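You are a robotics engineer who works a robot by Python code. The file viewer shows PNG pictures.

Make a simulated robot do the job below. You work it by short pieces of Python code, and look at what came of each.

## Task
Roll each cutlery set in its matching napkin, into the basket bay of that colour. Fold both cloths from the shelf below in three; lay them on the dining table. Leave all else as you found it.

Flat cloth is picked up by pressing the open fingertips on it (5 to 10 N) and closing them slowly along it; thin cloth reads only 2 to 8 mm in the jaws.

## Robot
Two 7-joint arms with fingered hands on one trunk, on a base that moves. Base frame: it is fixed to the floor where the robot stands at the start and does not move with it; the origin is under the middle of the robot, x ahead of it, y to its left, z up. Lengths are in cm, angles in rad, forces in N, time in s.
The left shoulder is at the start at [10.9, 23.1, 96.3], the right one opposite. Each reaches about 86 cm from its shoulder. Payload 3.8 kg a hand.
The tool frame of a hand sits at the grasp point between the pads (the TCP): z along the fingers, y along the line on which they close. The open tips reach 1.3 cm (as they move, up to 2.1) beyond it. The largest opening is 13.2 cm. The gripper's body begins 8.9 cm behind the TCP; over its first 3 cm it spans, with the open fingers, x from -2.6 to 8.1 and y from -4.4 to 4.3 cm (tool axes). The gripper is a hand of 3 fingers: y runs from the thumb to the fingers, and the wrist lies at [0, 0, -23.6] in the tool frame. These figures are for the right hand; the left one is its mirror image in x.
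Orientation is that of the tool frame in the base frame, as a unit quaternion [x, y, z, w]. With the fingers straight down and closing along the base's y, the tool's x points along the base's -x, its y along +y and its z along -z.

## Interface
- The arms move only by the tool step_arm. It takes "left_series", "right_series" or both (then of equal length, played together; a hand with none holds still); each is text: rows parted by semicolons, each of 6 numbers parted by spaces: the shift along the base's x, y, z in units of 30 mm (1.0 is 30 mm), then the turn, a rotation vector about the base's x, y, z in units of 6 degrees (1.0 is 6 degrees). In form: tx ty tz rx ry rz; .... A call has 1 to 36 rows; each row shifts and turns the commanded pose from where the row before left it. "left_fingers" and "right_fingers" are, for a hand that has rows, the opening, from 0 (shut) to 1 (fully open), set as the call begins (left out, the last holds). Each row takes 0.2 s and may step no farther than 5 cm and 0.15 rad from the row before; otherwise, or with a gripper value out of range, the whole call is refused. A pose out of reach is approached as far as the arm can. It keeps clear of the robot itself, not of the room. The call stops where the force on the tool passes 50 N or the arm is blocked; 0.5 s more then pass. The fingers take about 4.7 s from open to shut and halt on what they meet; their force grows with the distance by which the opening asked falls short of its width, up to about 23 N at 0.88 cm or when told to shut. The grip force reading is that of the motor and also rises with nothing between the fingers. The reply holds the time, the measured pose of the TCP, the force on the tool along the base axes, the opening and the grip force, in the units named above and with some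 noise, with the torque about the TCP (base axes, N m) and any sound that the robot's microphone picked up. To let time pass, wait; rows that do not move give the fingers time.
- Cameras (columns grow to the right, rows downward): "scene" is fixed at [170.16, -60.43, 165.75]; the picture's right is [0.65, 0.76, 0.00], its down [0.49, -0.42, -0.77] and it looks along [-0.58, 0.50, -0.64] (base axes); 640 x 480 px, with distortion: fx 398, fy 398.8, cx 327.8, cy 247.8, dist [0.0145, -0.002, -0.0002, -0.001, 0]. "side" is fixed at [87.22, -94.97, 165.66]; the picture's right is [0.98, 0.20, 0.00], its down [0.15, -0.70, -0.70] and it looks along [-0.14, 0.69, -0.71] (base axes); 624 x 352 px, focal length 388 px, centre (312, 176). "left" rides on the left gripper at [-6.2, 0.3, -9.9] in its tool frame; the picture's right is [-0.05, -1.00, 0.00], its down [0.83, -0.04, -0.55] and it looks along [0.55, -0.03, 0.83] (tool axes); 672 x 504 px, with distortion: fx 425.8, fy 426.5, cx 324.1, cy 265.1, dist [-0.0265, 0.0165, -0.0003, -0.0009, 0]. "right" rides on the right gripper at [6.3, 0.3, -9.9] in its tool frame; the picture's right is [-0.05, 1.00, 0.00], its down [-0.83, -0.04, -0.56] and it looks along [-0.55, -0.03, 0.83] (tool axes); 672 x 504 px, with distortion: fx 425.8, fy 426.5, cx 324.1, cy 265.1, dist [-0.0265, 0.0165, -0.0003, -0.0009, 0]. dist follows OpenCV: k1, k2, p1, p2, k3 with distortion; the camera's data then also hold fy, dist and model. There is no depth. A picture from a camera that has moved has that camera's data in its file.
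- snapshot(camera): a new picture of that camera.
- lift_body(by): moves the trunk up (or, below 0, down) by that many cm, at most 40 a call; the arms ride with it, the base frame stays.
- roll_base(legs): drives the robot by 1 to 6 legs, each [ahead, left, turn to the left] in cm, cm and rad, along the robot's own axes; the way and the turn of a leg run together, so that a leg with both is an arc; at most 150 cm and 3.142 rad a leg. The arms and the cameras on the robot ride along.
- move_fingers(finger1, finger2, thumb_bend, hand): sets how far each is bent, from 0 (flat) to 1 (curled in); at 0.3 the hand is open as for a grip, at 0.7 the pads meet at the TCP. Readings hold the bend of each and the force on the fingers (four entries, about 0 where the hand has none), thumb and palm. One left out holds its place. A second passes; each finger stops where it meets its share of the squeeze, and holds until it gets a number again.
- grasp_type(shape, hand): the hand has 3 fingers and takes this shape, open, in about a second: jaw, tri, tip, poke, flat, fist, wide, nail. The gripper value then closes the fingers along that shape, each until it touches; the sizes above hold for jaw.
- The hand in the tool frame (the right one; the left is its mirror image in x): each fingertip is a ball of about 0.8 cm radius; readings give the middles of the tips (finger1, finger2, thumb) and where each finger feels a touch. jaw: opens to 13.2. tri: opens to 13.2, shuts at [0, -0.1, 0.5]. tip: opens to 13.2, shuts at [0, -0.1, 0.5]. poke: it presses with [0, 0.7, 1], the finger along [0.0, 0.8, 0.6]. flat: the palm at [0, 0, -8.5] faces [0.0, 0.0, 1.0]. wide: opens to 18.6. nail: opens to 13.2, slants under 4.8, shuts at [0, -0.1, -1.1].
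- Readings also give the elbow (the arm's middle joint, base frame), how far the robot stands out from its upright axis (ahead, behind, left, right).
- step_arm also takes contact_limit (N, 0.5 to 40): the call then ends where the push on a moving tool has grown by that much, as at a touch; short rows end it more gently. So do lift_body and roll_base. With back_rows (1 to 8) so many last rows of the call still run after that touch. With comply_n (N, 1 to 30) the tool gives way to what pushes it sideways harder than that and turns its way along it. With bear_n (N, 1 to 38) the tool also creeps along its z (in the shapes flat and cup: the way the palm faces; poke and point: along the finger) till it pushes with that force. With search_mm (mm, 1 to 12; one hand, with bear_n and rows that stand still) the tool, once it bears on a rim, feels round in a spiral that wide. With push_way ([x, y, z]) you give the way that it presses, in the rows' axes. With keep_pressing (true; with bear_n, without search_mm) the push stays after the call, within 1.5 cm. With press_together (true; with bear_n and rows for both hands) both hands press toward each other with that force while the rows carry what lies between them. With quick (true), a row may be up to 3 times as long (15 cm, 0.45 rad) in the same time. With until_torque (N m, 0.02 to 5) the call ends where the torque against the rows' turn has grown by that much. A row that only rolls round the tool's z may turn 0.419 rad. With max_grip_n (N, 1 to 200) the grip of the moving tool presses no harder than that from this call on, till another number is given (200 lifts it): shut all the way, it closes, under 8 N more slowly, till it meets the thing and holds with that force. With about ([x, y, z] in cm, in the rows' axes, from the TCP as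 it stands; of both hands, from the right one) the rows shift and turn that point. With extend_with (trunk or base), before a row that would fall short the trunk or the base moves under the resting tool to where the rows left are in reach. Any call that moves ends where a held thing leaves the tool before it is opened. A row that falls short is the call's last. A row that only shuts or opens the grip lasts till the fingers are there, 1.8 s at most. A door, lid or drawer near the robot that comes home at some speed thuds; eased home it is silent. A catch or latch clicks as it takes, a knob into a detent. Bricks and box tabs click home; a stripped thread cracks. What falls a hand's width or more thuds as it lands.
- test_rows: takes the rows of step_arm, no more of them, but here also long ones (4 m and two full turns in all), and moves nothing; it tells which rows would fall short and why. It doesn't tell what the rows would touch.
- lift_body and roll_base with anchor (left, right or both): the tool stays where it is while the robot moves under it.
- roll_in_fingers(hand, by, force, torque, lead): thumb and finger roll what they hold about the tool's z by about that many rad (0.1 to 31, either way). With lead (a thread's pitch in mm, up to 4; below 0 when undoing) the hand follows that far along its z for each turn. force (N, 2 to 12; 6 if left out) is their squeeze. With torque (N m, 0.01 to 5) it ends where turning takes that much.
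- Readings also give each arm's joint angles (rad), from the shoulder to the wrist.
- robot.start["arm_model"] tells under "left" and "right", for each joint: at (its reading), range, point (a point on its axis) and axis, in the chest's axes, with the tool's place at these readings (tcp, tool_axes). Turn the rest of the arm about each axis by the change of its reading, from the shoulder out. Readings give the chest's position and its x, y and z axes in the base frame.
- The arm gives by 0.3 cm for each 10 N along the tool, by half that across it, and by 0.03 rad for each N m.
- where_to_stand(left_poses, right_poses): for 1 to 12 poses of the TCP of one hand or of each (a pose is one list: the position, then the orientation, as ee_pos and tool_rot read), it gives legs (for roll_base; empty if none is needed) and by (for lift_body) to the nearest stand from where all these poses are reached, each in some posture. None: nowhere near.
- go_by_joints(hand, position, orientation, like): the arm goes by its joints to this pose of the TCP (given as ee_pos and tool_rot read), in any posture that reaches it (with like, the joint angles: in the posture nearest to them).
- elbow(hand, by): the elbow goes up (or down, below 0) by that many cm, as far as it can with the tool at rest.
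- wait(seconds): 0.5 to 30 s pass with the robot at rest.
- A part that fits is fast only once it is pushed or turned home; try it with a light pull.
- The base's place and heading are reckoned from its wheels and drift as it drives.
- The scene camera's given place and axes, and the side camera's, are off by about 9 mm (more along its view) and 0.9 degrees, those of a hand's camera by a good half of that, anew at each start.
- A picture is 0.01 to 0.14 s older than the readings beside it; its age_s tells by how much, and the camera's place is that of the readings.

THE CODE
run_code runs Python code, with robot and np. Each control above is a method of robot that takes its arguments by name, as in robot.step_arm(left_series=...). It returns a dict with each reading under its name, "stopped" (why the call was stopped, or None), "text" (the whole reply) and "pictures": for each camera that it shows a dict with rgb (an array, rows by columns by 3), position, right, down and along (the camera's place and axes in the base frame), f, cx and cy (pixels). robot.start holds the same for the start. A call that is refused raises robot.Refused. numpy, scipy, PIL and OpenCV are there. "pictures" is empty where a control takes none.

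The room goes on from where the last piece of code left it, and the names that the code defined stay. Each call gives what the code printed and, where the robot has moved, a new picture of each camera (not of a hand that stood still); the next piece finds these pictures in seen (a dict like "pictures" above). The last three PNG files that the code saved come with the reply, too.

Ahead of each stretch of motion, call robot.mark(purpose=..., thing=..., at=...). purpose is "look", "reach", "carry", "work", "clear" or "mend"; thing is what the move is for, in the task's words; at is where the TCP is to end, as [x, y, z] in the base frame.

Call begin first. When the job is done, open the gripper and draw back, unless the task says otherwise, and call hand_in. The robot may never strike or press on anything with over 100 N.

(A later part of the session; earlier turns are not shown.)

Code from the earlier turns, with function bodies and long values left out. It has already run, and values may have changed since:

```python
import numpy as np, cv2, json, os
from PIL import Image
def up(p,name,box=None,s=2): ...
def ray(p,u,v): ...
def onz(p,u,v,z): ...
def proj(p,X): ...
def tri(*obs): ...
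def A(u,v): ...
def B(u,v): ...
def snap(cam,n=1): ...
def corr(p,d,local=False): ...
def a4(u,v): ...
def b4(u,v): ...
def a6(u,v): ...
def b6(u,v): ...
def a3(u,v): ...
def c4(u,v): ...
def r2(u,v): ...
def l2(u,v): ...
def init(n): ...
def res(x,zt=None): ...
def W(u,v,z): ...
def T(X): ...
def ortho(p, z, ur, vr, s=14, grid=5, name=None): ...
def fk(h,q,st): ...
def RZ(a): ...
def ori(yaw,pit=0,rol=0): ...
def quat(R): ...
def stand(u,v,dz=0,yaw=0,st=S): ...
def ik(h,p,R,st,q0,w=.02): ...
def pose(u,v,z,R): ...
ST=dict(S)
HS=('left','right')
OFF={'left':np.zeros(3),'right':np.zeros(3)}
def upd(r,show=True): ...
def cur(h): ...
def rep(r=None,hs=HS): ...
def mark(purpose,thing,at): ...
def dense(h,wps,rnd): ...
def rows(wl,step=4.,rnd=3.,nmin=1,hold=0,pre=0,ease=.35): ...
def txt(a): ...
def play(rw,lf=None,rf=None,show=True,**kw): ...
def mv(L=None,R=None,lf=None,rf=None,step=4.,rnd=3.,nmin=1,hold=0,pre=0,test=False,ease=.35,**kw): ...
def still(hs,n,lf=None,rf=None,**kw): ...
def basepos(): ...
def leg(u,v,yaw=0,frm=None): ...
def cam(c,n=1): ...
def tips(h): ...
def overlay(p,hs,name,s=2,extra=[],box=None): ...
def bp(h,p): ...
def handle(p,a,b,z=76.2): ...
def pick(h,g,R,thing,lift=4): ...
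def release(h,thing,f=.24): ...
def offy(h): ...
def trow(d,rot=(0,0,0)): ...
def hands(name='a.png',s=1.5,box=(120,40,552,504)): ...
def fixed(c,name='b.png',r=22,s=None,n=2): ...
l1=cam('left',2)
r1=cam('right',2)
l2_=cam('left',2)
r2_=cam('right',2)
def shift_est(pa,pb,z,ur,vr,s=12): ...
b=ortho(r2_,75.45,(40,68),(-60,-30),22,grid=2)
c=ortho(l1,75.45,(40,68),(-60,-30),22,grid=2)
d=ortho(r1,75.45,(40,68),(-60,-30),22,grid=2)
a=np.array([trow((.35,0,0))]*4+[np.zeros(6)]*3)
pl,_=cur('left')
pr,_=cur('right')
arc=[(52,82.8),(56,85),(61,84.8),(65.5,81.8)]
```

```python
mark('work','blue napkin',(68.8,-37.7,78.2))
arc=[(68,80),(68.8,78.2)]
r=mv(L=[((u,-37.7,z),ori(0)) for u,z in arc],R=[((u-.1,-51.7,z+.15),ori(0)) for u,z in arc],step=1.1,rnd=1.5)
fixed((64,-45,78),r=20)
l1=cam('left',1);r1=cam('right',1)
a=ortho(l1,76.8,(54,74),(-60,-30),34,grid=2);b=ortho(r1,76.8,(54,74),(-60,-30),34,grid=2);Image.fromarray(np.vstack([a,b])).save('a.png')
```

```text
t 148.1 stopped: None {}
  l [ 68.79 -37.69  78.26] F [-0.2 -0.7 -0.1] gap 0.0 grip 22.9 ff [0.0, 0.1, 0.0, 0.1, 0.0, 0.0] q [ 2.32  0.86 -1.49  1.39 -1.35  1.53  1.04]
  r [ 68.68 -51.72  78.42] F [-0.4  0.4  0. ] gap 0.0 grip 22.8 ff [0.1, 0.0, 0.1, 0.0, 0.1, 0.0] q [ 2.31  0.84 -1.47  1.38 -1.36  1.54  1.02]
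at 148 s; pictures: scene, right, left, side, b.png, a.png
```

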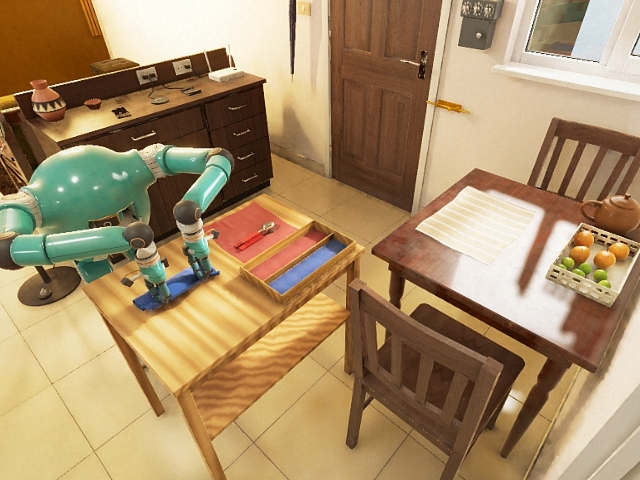

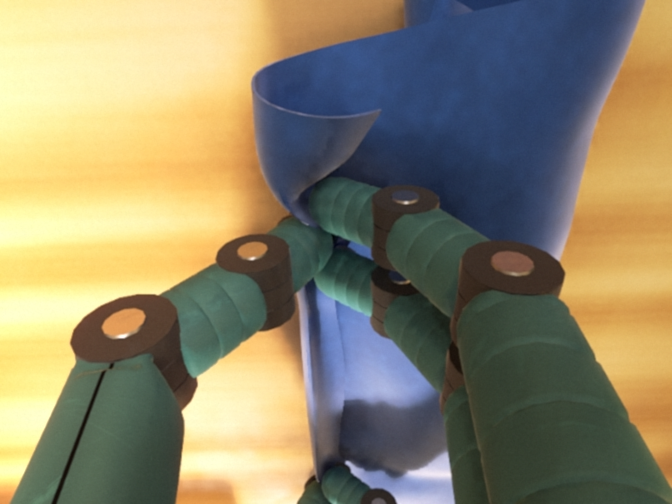

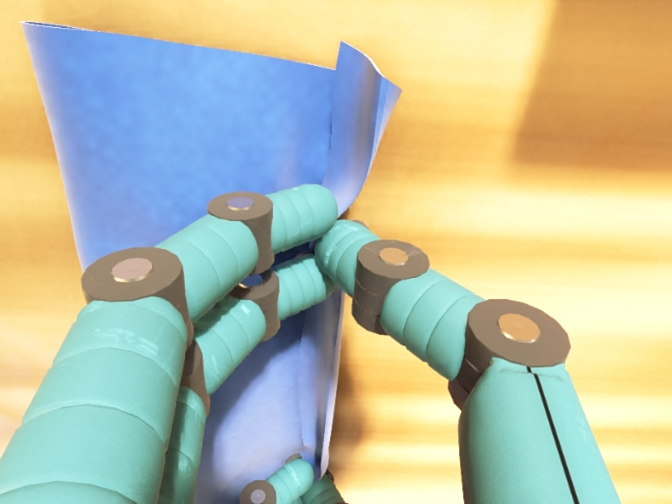

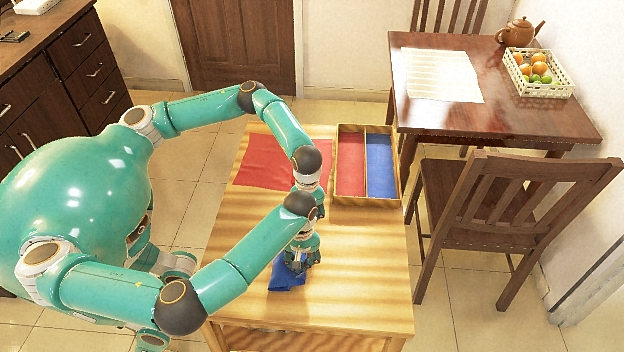

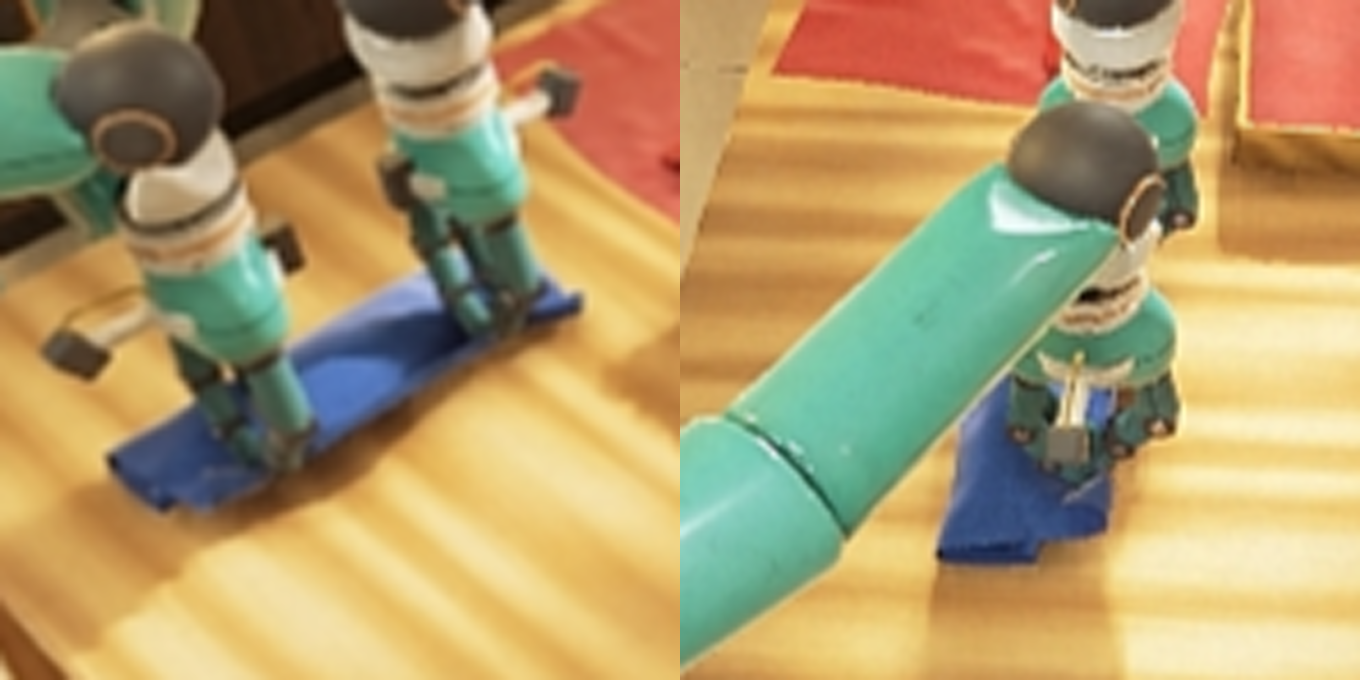

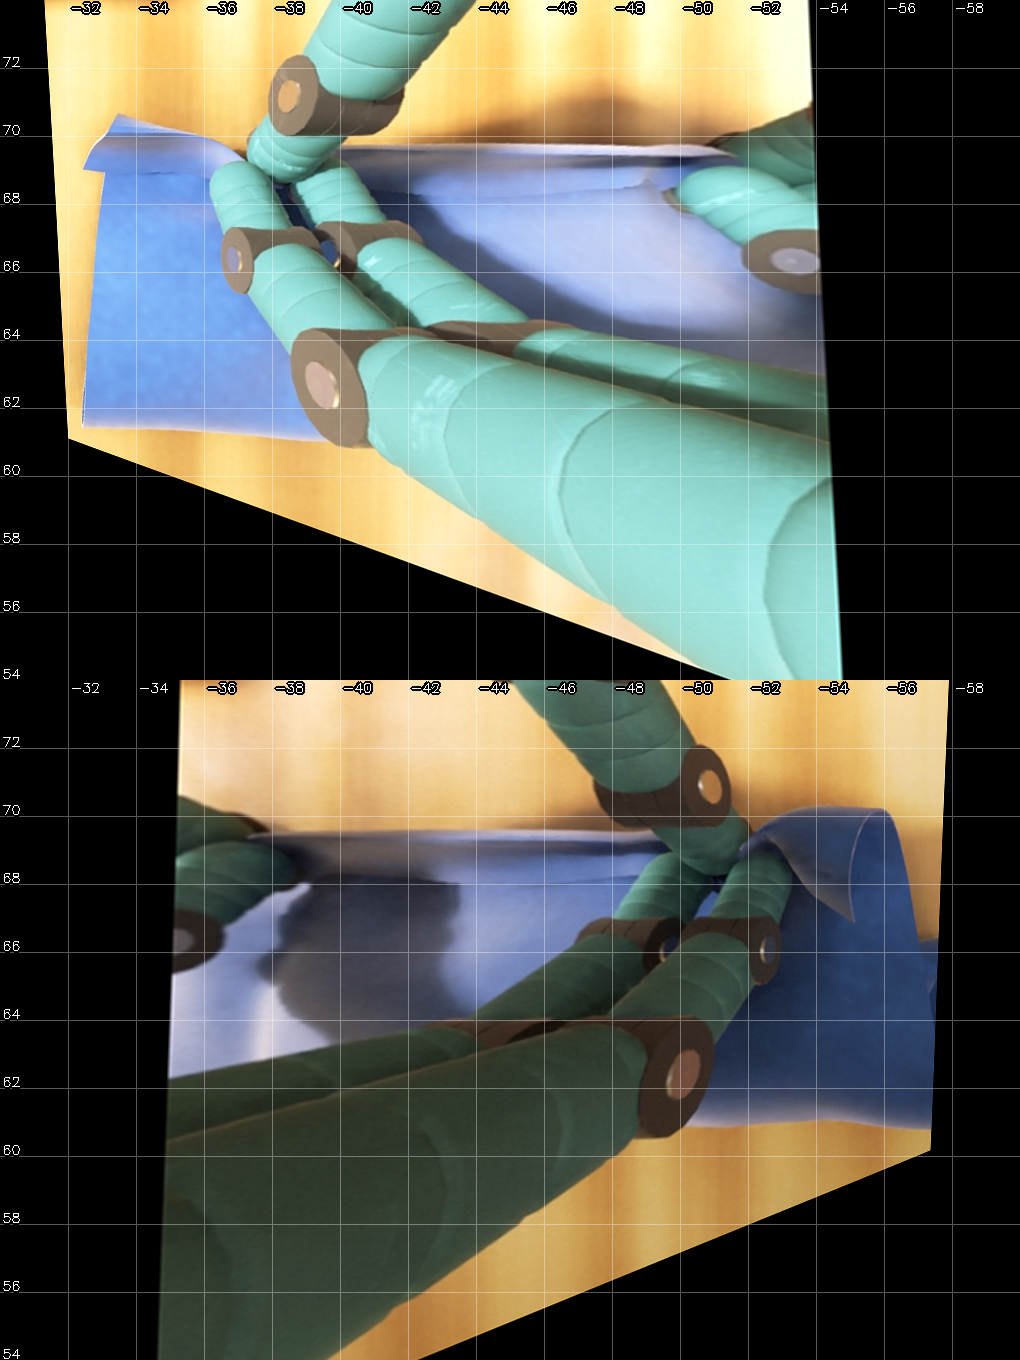

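```python
mark('clear','blue napkin',(65,-38,84))
a=np.array([trow((.45,0,-.25))]*2+[trow((.55,0,0))]*4+[trow((.5,0,.6)),trow((.2,0,1.5))])
r=play({'left':a,'right':a},lf=.15,rf=.15)
hands('c.png')
r=mv(L=[((70,-38,83),ori(0)),((64,-38.5,84),ori(0))],R=[((70,-51,83),ori(0)),((64,-50.5,84),ori(0))],lf=.55,rf=.55,nmin=9)
fixed((64,-45,78),r=20)
l1=cam('left',1);r1=cam('right',1)
a=ortho(l1,76.8,(54,74),(-60,-30),34,grid=2);b=ortho(r1,76.8,(54,74),(-60,-30),34,grid=2);Image.fromarray(np.vstack([a,b])).save('a.png')
```

```text
t 150.1 stopped: None {}
  l [ 72.65 -37.64  79.84] F [-0.1  0.  -0.4] gap 2.02 grip 0.1 ff [0.0, 0.1, 0.1, 0.0, 0.1, 0.1] q [ 2.33  0.77 -1.48  1.16 -1.34  1.59  0.9 ]
  r [ 72.5  -51.75  80.06] F [-0.3 -0.7  0.2] gap 2.05 grip 0.0 ff [0.0, 0.0, 0.0, 0.0, 0.0, 0.1] q [ 2.33  0.75 -1.47  1.14 -1.36  1.6   0.88]
t 152.6 stopped: None {}
  l [ 63.94 -38.5   84.07] F [ 0.1 -0.  -0.2] gap 7.26 grip 0.0 ff [0.1, 0.1, 0.0, 0.0, 0.0, 0.0] q [ 2.44  0.92 -1.48  1.56 -1.25  1.59  1.18]
  r [ 64.   -50.49  83.99] F [-0.3 -0.4  0. ] gap 7.26 grip 0.1 ff [0.0, 0.1, 0.1, 0.0, 0.0, 0.0] q [ 2.41  0.89 -1.43  1.54 -1.28  1.62  1.16]
at 153 s; pictures: scene, right, left, side, c.png, b.png, a.png
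```

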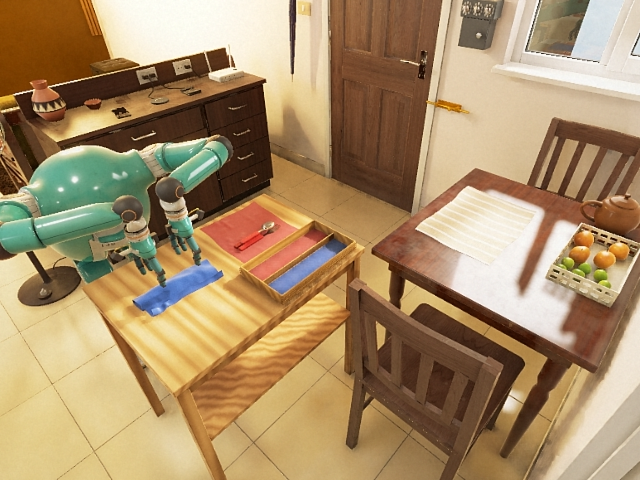

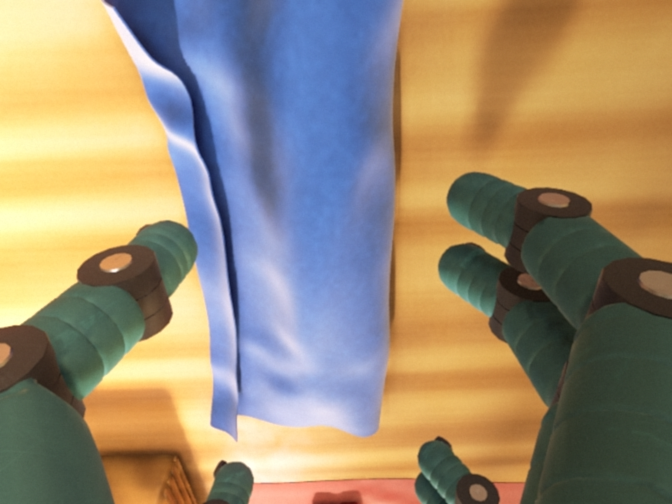

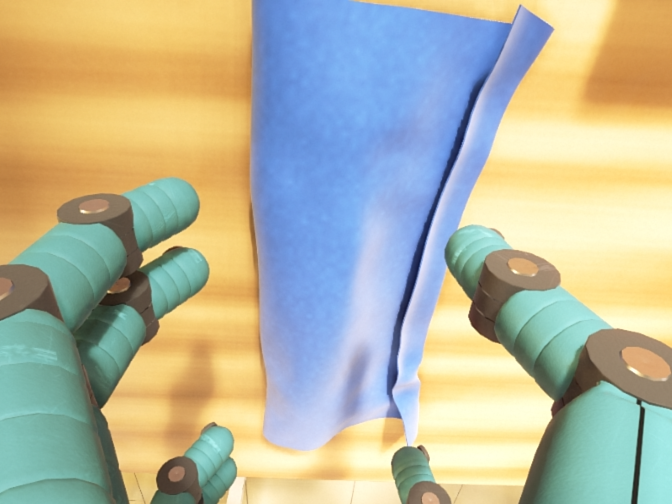

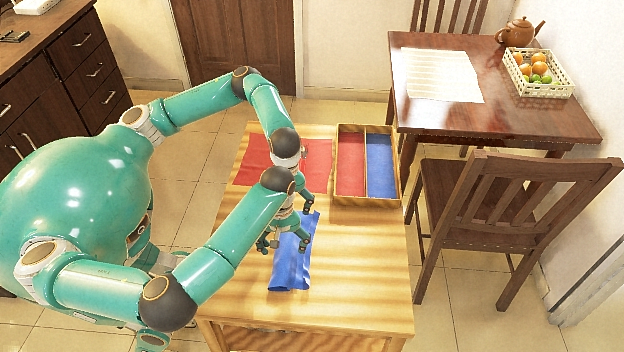

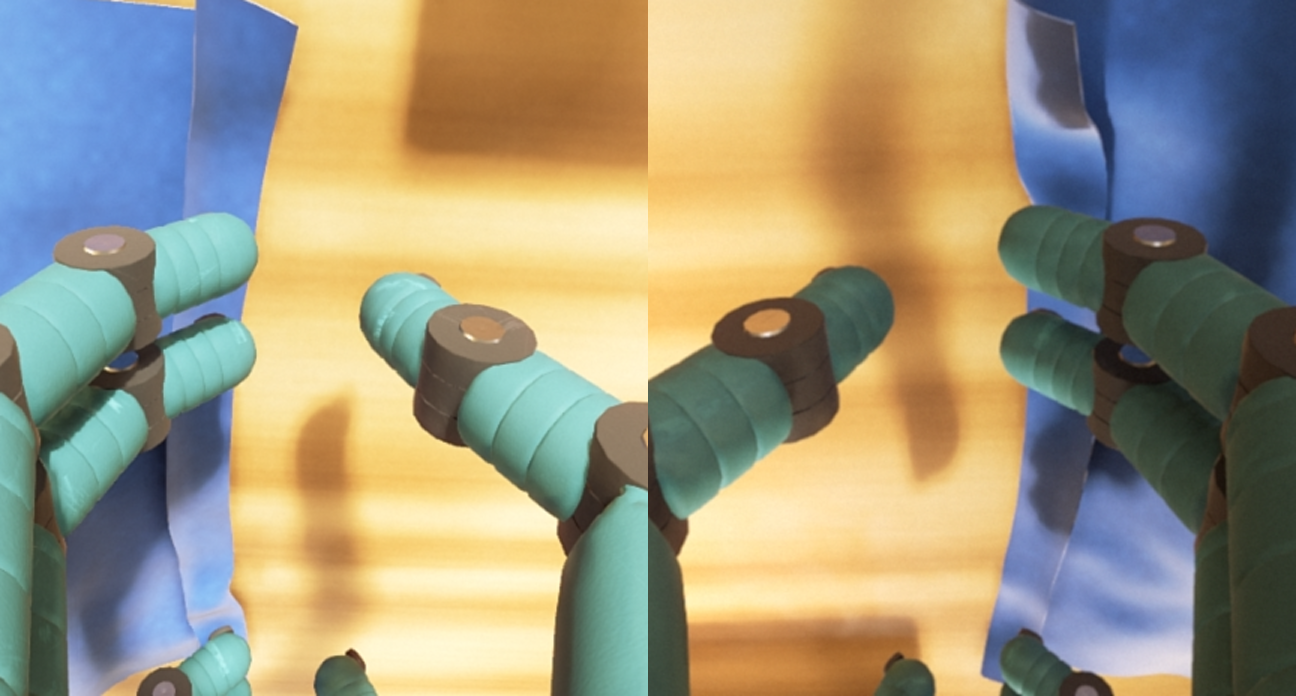

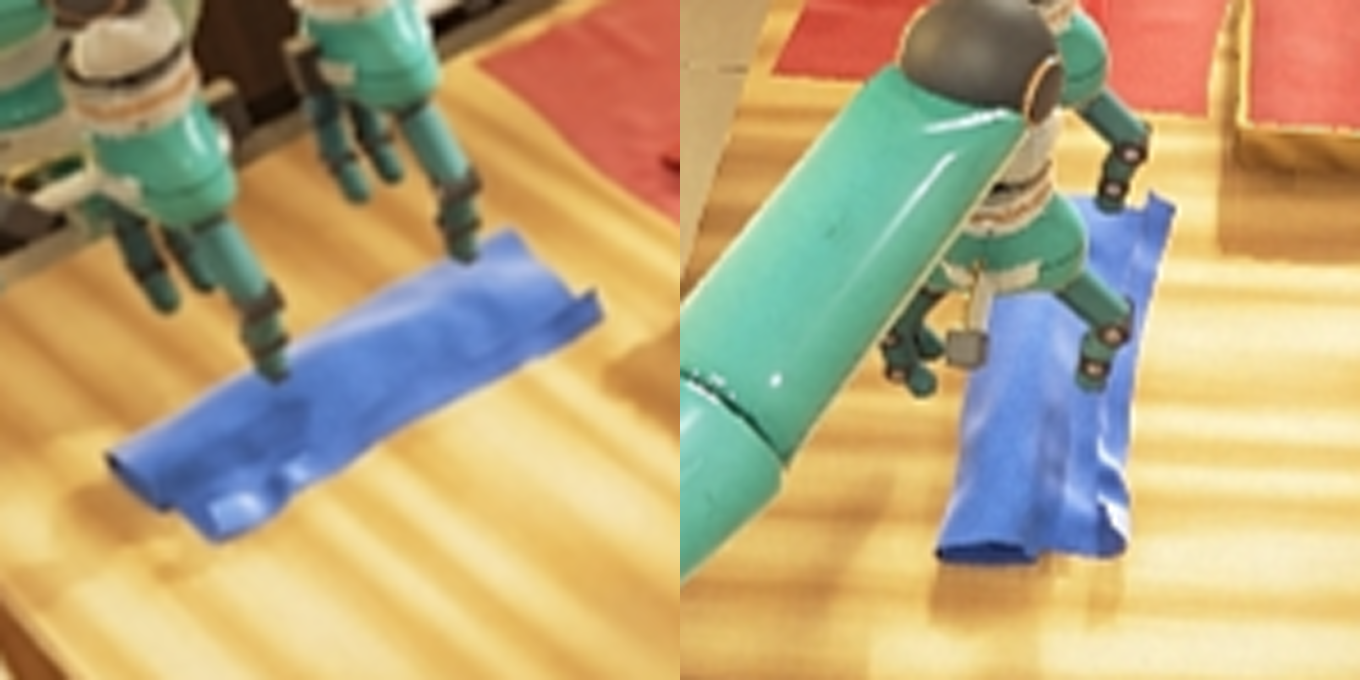

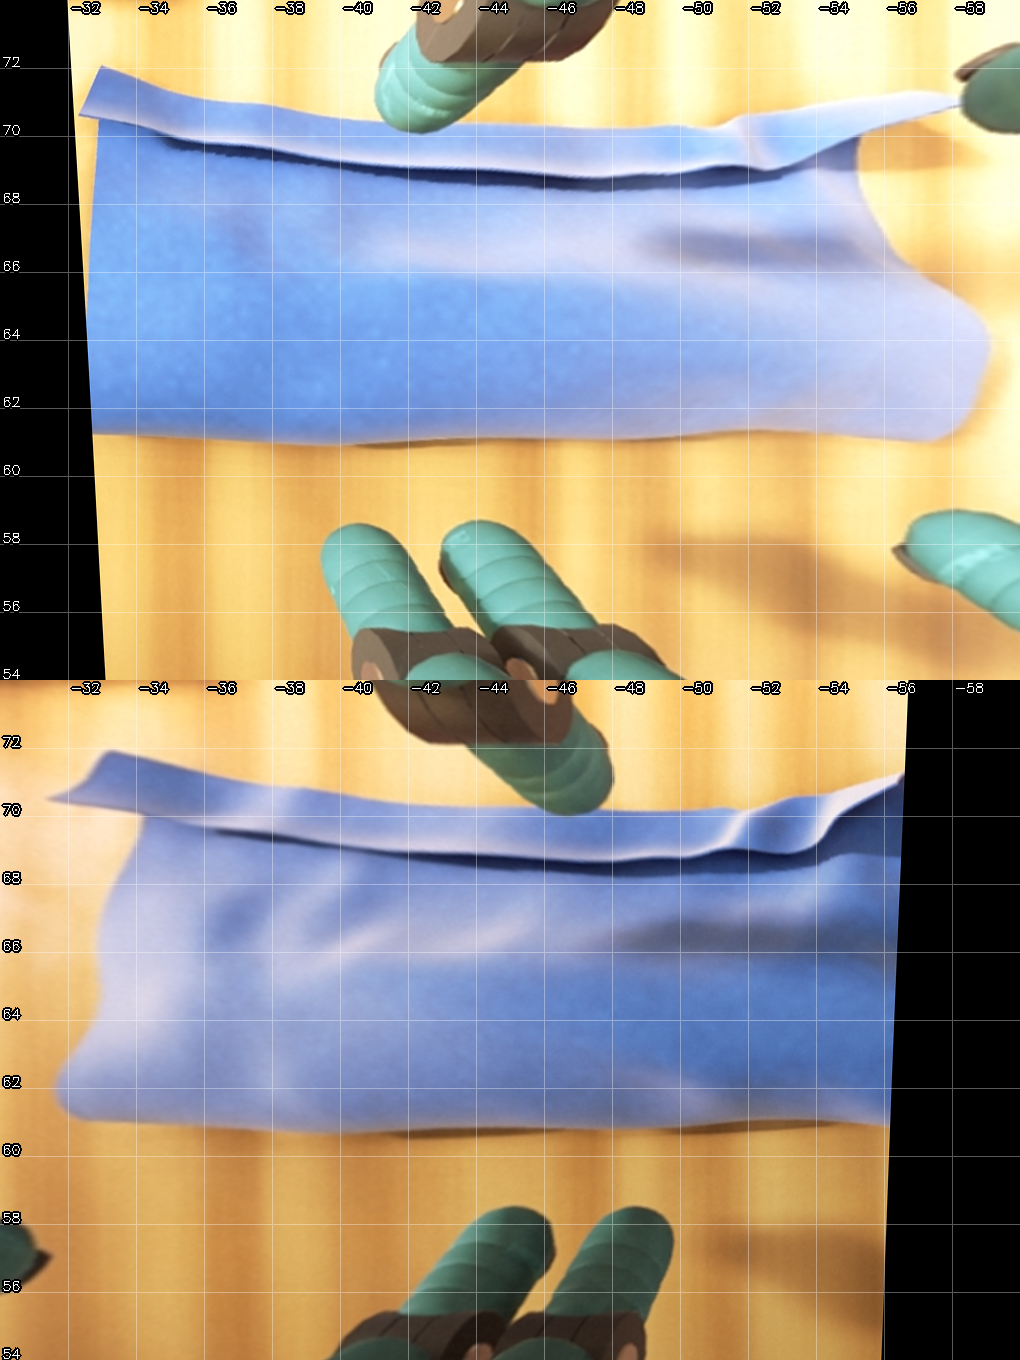

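```python
mark('reach','blue roll',(63.7,-39.3,77.5))
r=mv(L=[((63.75,-39.3,80),ori(0)),((63.75,-39.3,77.65),ori(0))],R=[((63.6,-50.5,80),ori(0)),((63.6,-50.5,77.8),ori(0))],lf=.47,rf=.47,step=2)
r=play({h:np.array([trow((0,0,-.15))]*3) for h in HS},contact_limit=1.)
hands('a.png',box=(100,0,572,504),s=1.4)
```

```text
t 154.0 stopped: None {}
  l [ 63.83 -39.28  77.62] F [-0.1  0.2 -0.1] gap 6.14 grip 0.1 ff [0.1, 0.1, 0.0, 0.1, 0.0, 0.0] q [ 2.34  0.9  -1.51  1.61 -1.34  1.49  1.22]
  r [ 63.66 -50.5   77.73] F [-0.2  0.1  0.4] gap 6.16 grip 0.0 ff [0.1, 0.1, 0.0, 0.1, 0.0, 0.0] q [ 2.31  0.89 -1.47  1.61 -1.36  1.52  1.21]
t 154.9 stopped: None {}
  l [ 63.82 -39.28  77.22] F [0.1 0.1 0. ] gap 6.14 grip 0.1 ff [0.0, 0.0, 0.1, 0.1, 0.0, 0.0] q [ 2.33  0.9  -1.51  1.61 -1.34  1.48  1.22]
  r [ 63.63 -50.49  77.31] F [-0.3 -0.5 -0.2] gap 6.18 grip 0.1 ff [0.0, 0.1, 0.0, 0.1, 0.0, 0.1] q [ 2.3   0.89 -1.47  1.61 -1.37  1.51  1.21]
at 155 s; pictures: scene, right, left, side, a.png
```

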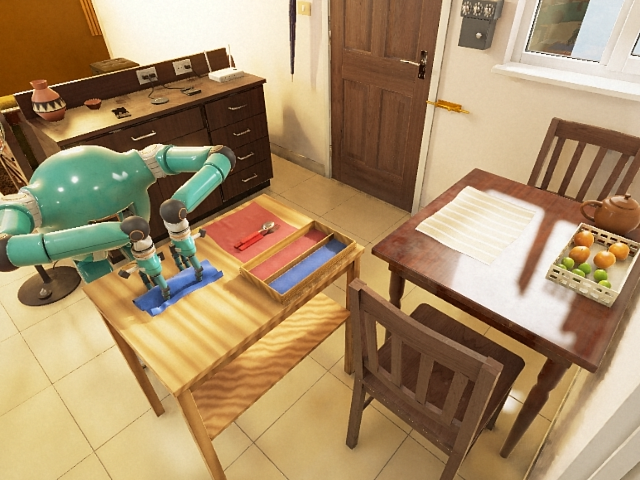

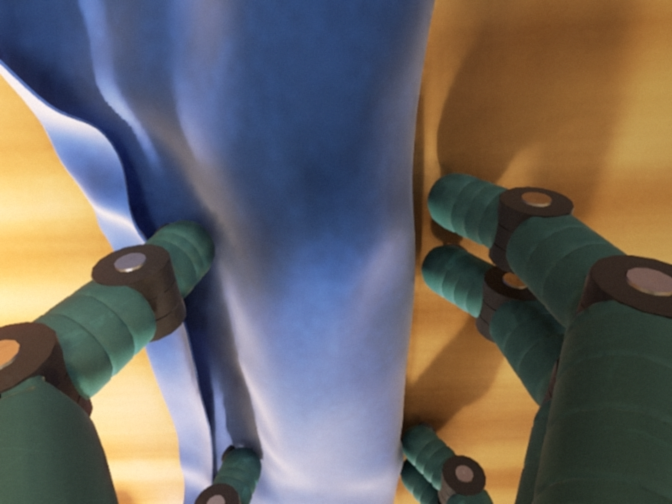

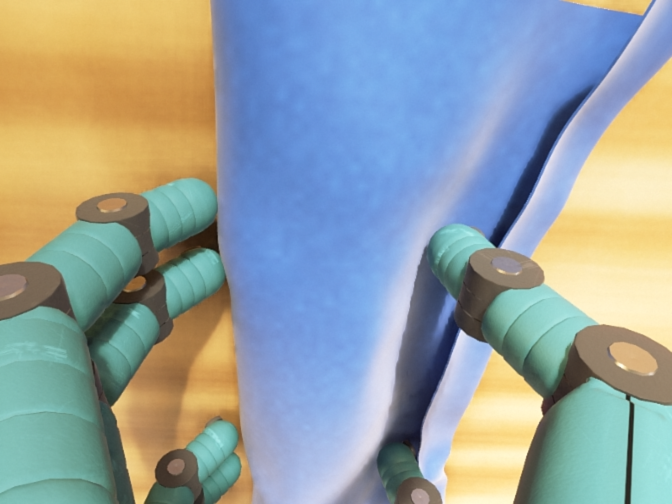

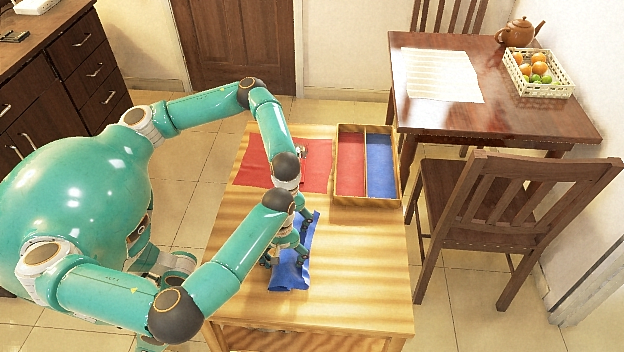

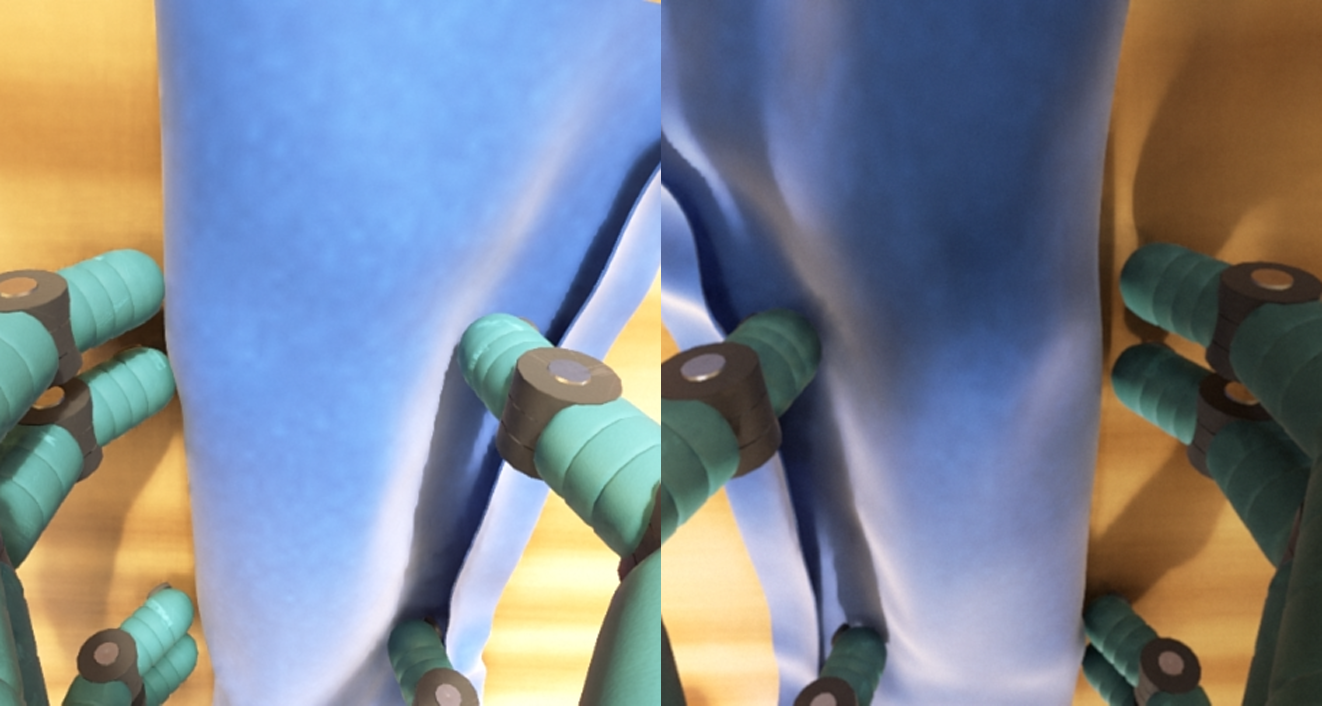

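```python
mark('reach','blue roll',(63.8,-39.3,77.2))
r=still(HS,9,lf=0,rf=0,max_grip_n=8)
for h in HS:print(ST[h+'_fingertips'],ST[h+'_bend'])
fixed((64,-45,78),r=18)
```

```text
t 159.2 stopped: None {}
  l [ 63.82 -39.28  77.23] F [-0.2 -0.1  0.6] gap 1.39 grip 8.2 ff [0.3, 0.4, 0.0, 0.1, 0.0, 0.0] q [ 2.33  0.9  -1.51  1.61 -1.34  1.48  1.22]
  r [ 63.66 -50.49  77.38] F [ 0.7 -0.4  2.2] gap 1.95 grip 8.3 ff [0.3, 0.2, 0.0, 0.1, 0.0, 0.0] q [ 2.31  0.89 -1.47  1.61 -1.37  1.51  1.21]
[[-1.2, 1.3, 0.39], [1.18, 1.28, 0.43], [0.05, -1.19, 0.25]] [0.68, 0.67, 0.66]
[[1.2, 1.39, 0.51], [-1.14, 1.4, 0.47], [-0.12, -1.86, 0.28]] [0.67, 0.67, 0.63]
at 159 s; pictures: scene, right, left, side, b.png
```

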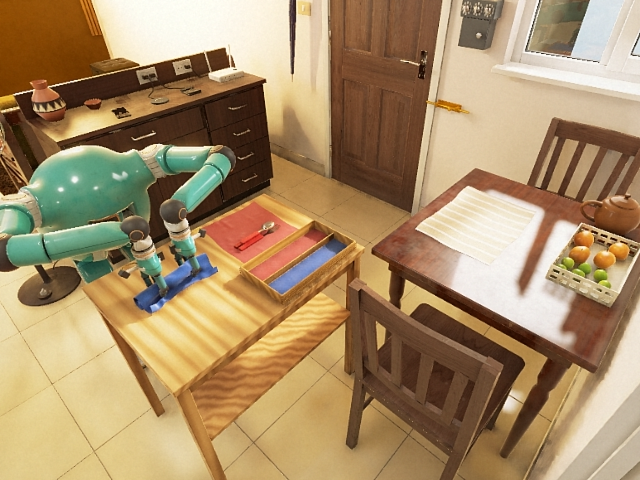

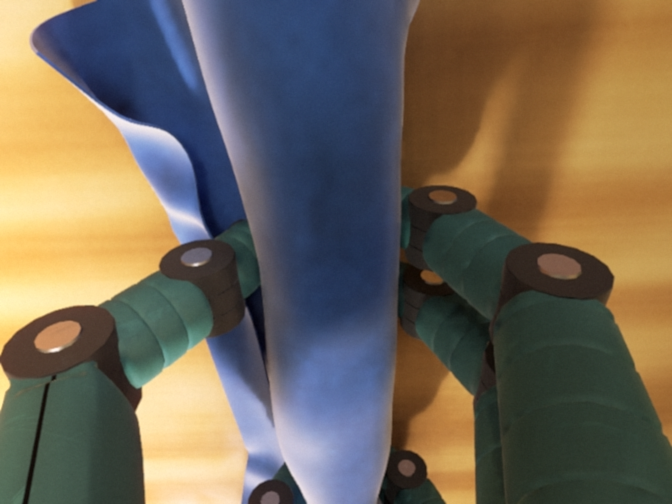

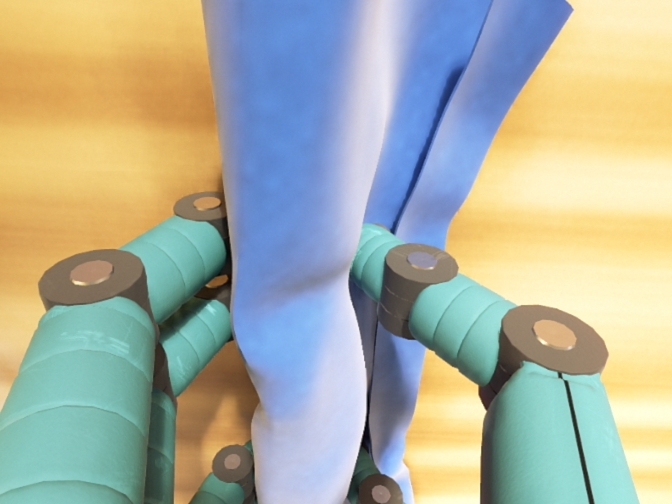

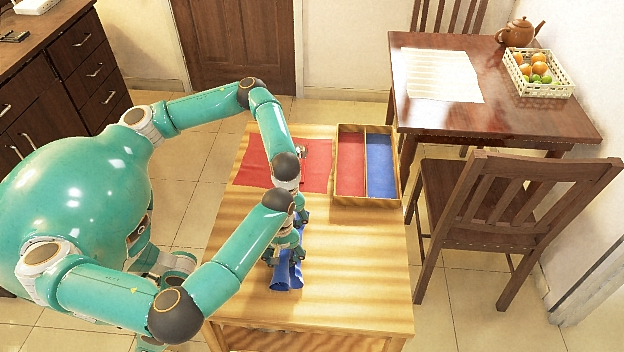

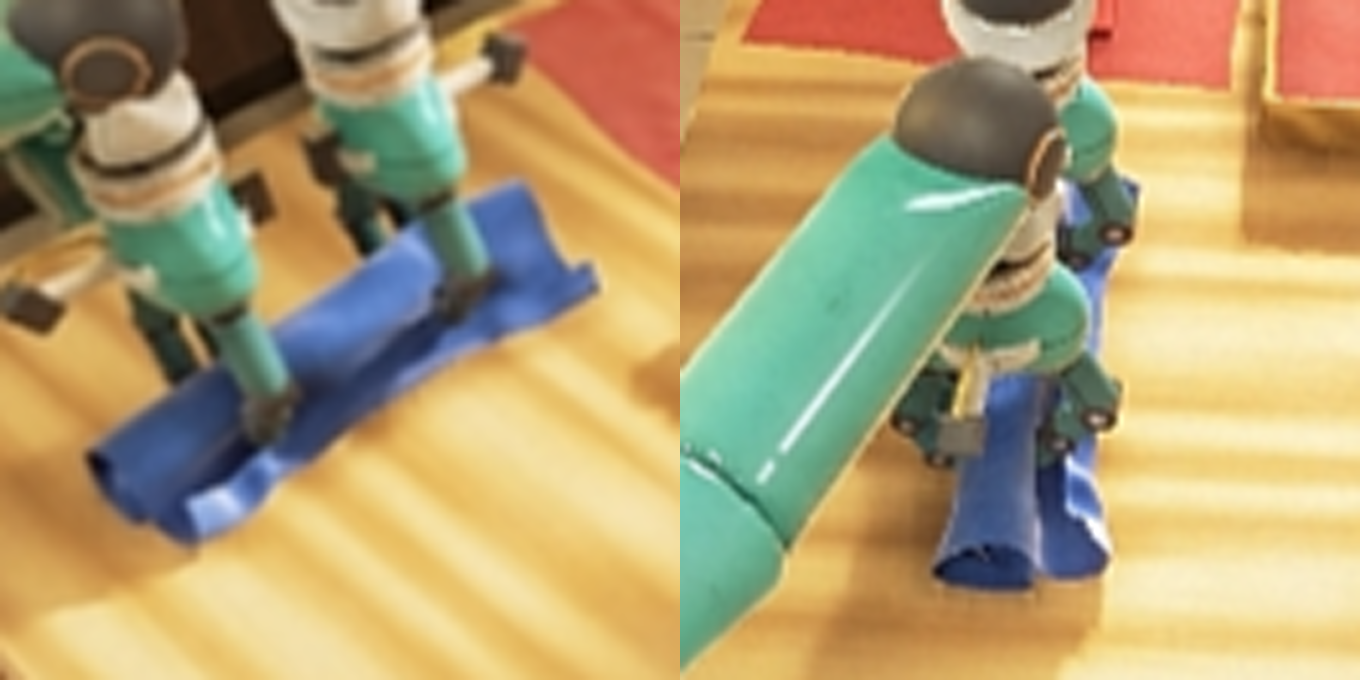

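```python
pl,_=cur('left');pr,_=cur('right')
mark('carry','blue roll',pl+[0,0,4])
r=mv(L=[pl+[0,0,4]],R=[pr+[0,0,3.95]],step=1,hold=3)
print([r.get(h+'_mean force') for h in HS],[r[h+'_torque'] for h in HS])
for h in HS:print(ST[h+'_fingertips'],ST[h+'_bend'])
fixed((64,-45,80),r=18)
```

```text
t 161.3 stopped: None {}
  l [ 63.82 -39.27  81.19] F [-0.  -0.1 -0.5] gap 1.23 grip 7.6 ff [0.3, 0.3, 0.0, 0.0, 0.1, 0.1] q [ 2.38  0.9  -1.48  1.59 -1.3   1.55  1.2 ]
  r [ 63.64 -50.46  81.31] F [-0.3  0.1 -1. ] gap 1.89 grip 7.8 ff [0.5, 0.2, 0.0, 0.0, 0.1, 0.1] q [ 2.37  0.9  -1.46  1.58 -1.31  1.57  1.19]
[[-0.01, -0.16, -0.46], [-0.33, 0.13, -0.92]] [[-0.04, -0.02, -0.01], [0.04, -0.08, 0.01]]
[[-1.2, 1.19, 0.33], [1.18, 1.28, 0.43], [0.03, -1.17, 0.28]] [0.68, 0.67, 0.67]
[[1.23, 1.33, 0.48], [-1.15, 1.36, 0.5], [-0.12, -1.86, 0.28]] [0.67, 0.67, 0.63]
at 161 s; pictures: scene, right, left, side, b.png
```

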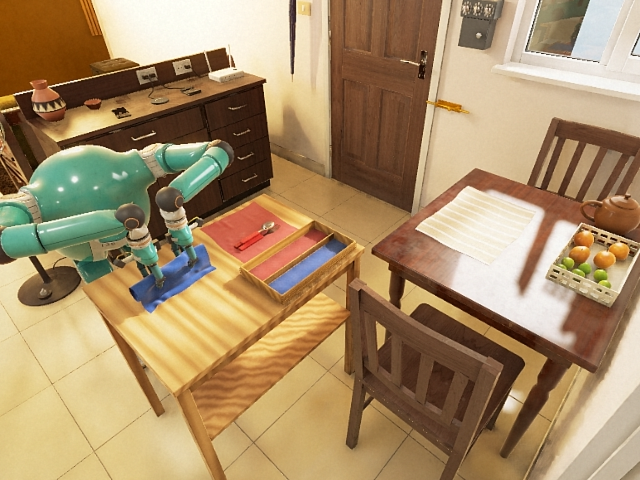

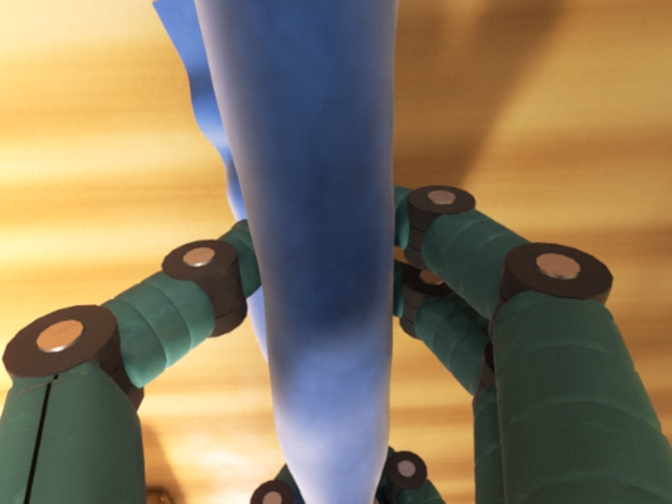

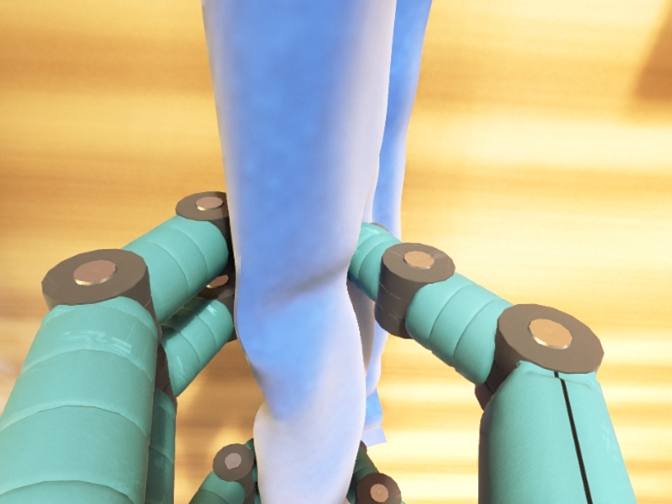

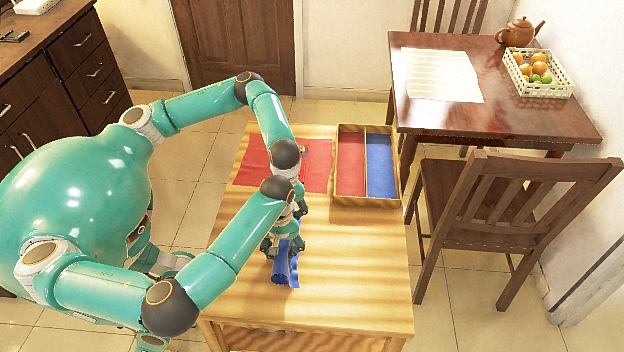

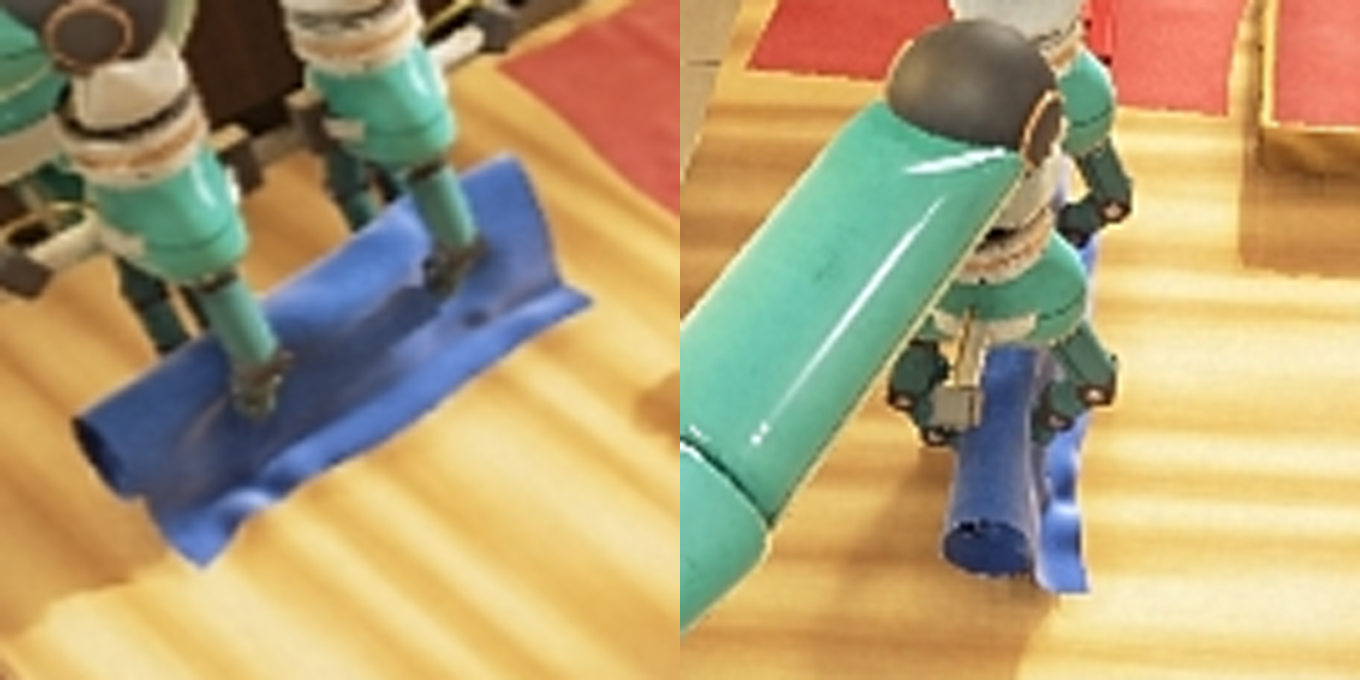

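```python
mark('carry','blue roll',(90.8,-5.2,78))
r=mv(L=[(63.8,-39.3,87.5)],R=[(63.65,-50.5,87.6)],step=2.2,show=False)
r=upd(robot.roll_base(legs=[leg(18.3,-11)]));print(basepos())
fixed((76,-11,82),r=22)
l1=cam('left',1);r1=cam('right',1)
a=ortho(l1,79.3,(66,100),(-32,10),20,grid=2);b=ortho(r1,79.3,(66,100),(-32,10),20,grid=2);Image.fromarray(np.vstack([a,b])).save('a.png')
```

```text
t 175.3 stopped: None {}
  l [72.97 -4.76 87.51] F [-0.  -0.2 -0.5] gap 1.22 grip 8.2 ff [0.3, 0.3, 0.0, 0.0, 0.0, 0.0] q [ 2.47  0.9  -1.43  1.51 -1.23  1.67  1.17]
  r [ 72.9  -15.9   87.54] F [-0.1 -0.3 -0.8] gap 1.89 grip 8.3 ff [0.2, 0.2, 0.0, 0.1, 0.1, 0.0] q [ 2.46  0.89 -1.41  1.5  -1.24  1.68  1.16]
(array([ 18.71, -10.93]), np.float64(-0.57))
at 177 s; pictures: scene, right, left, side, b.png, a.png
```

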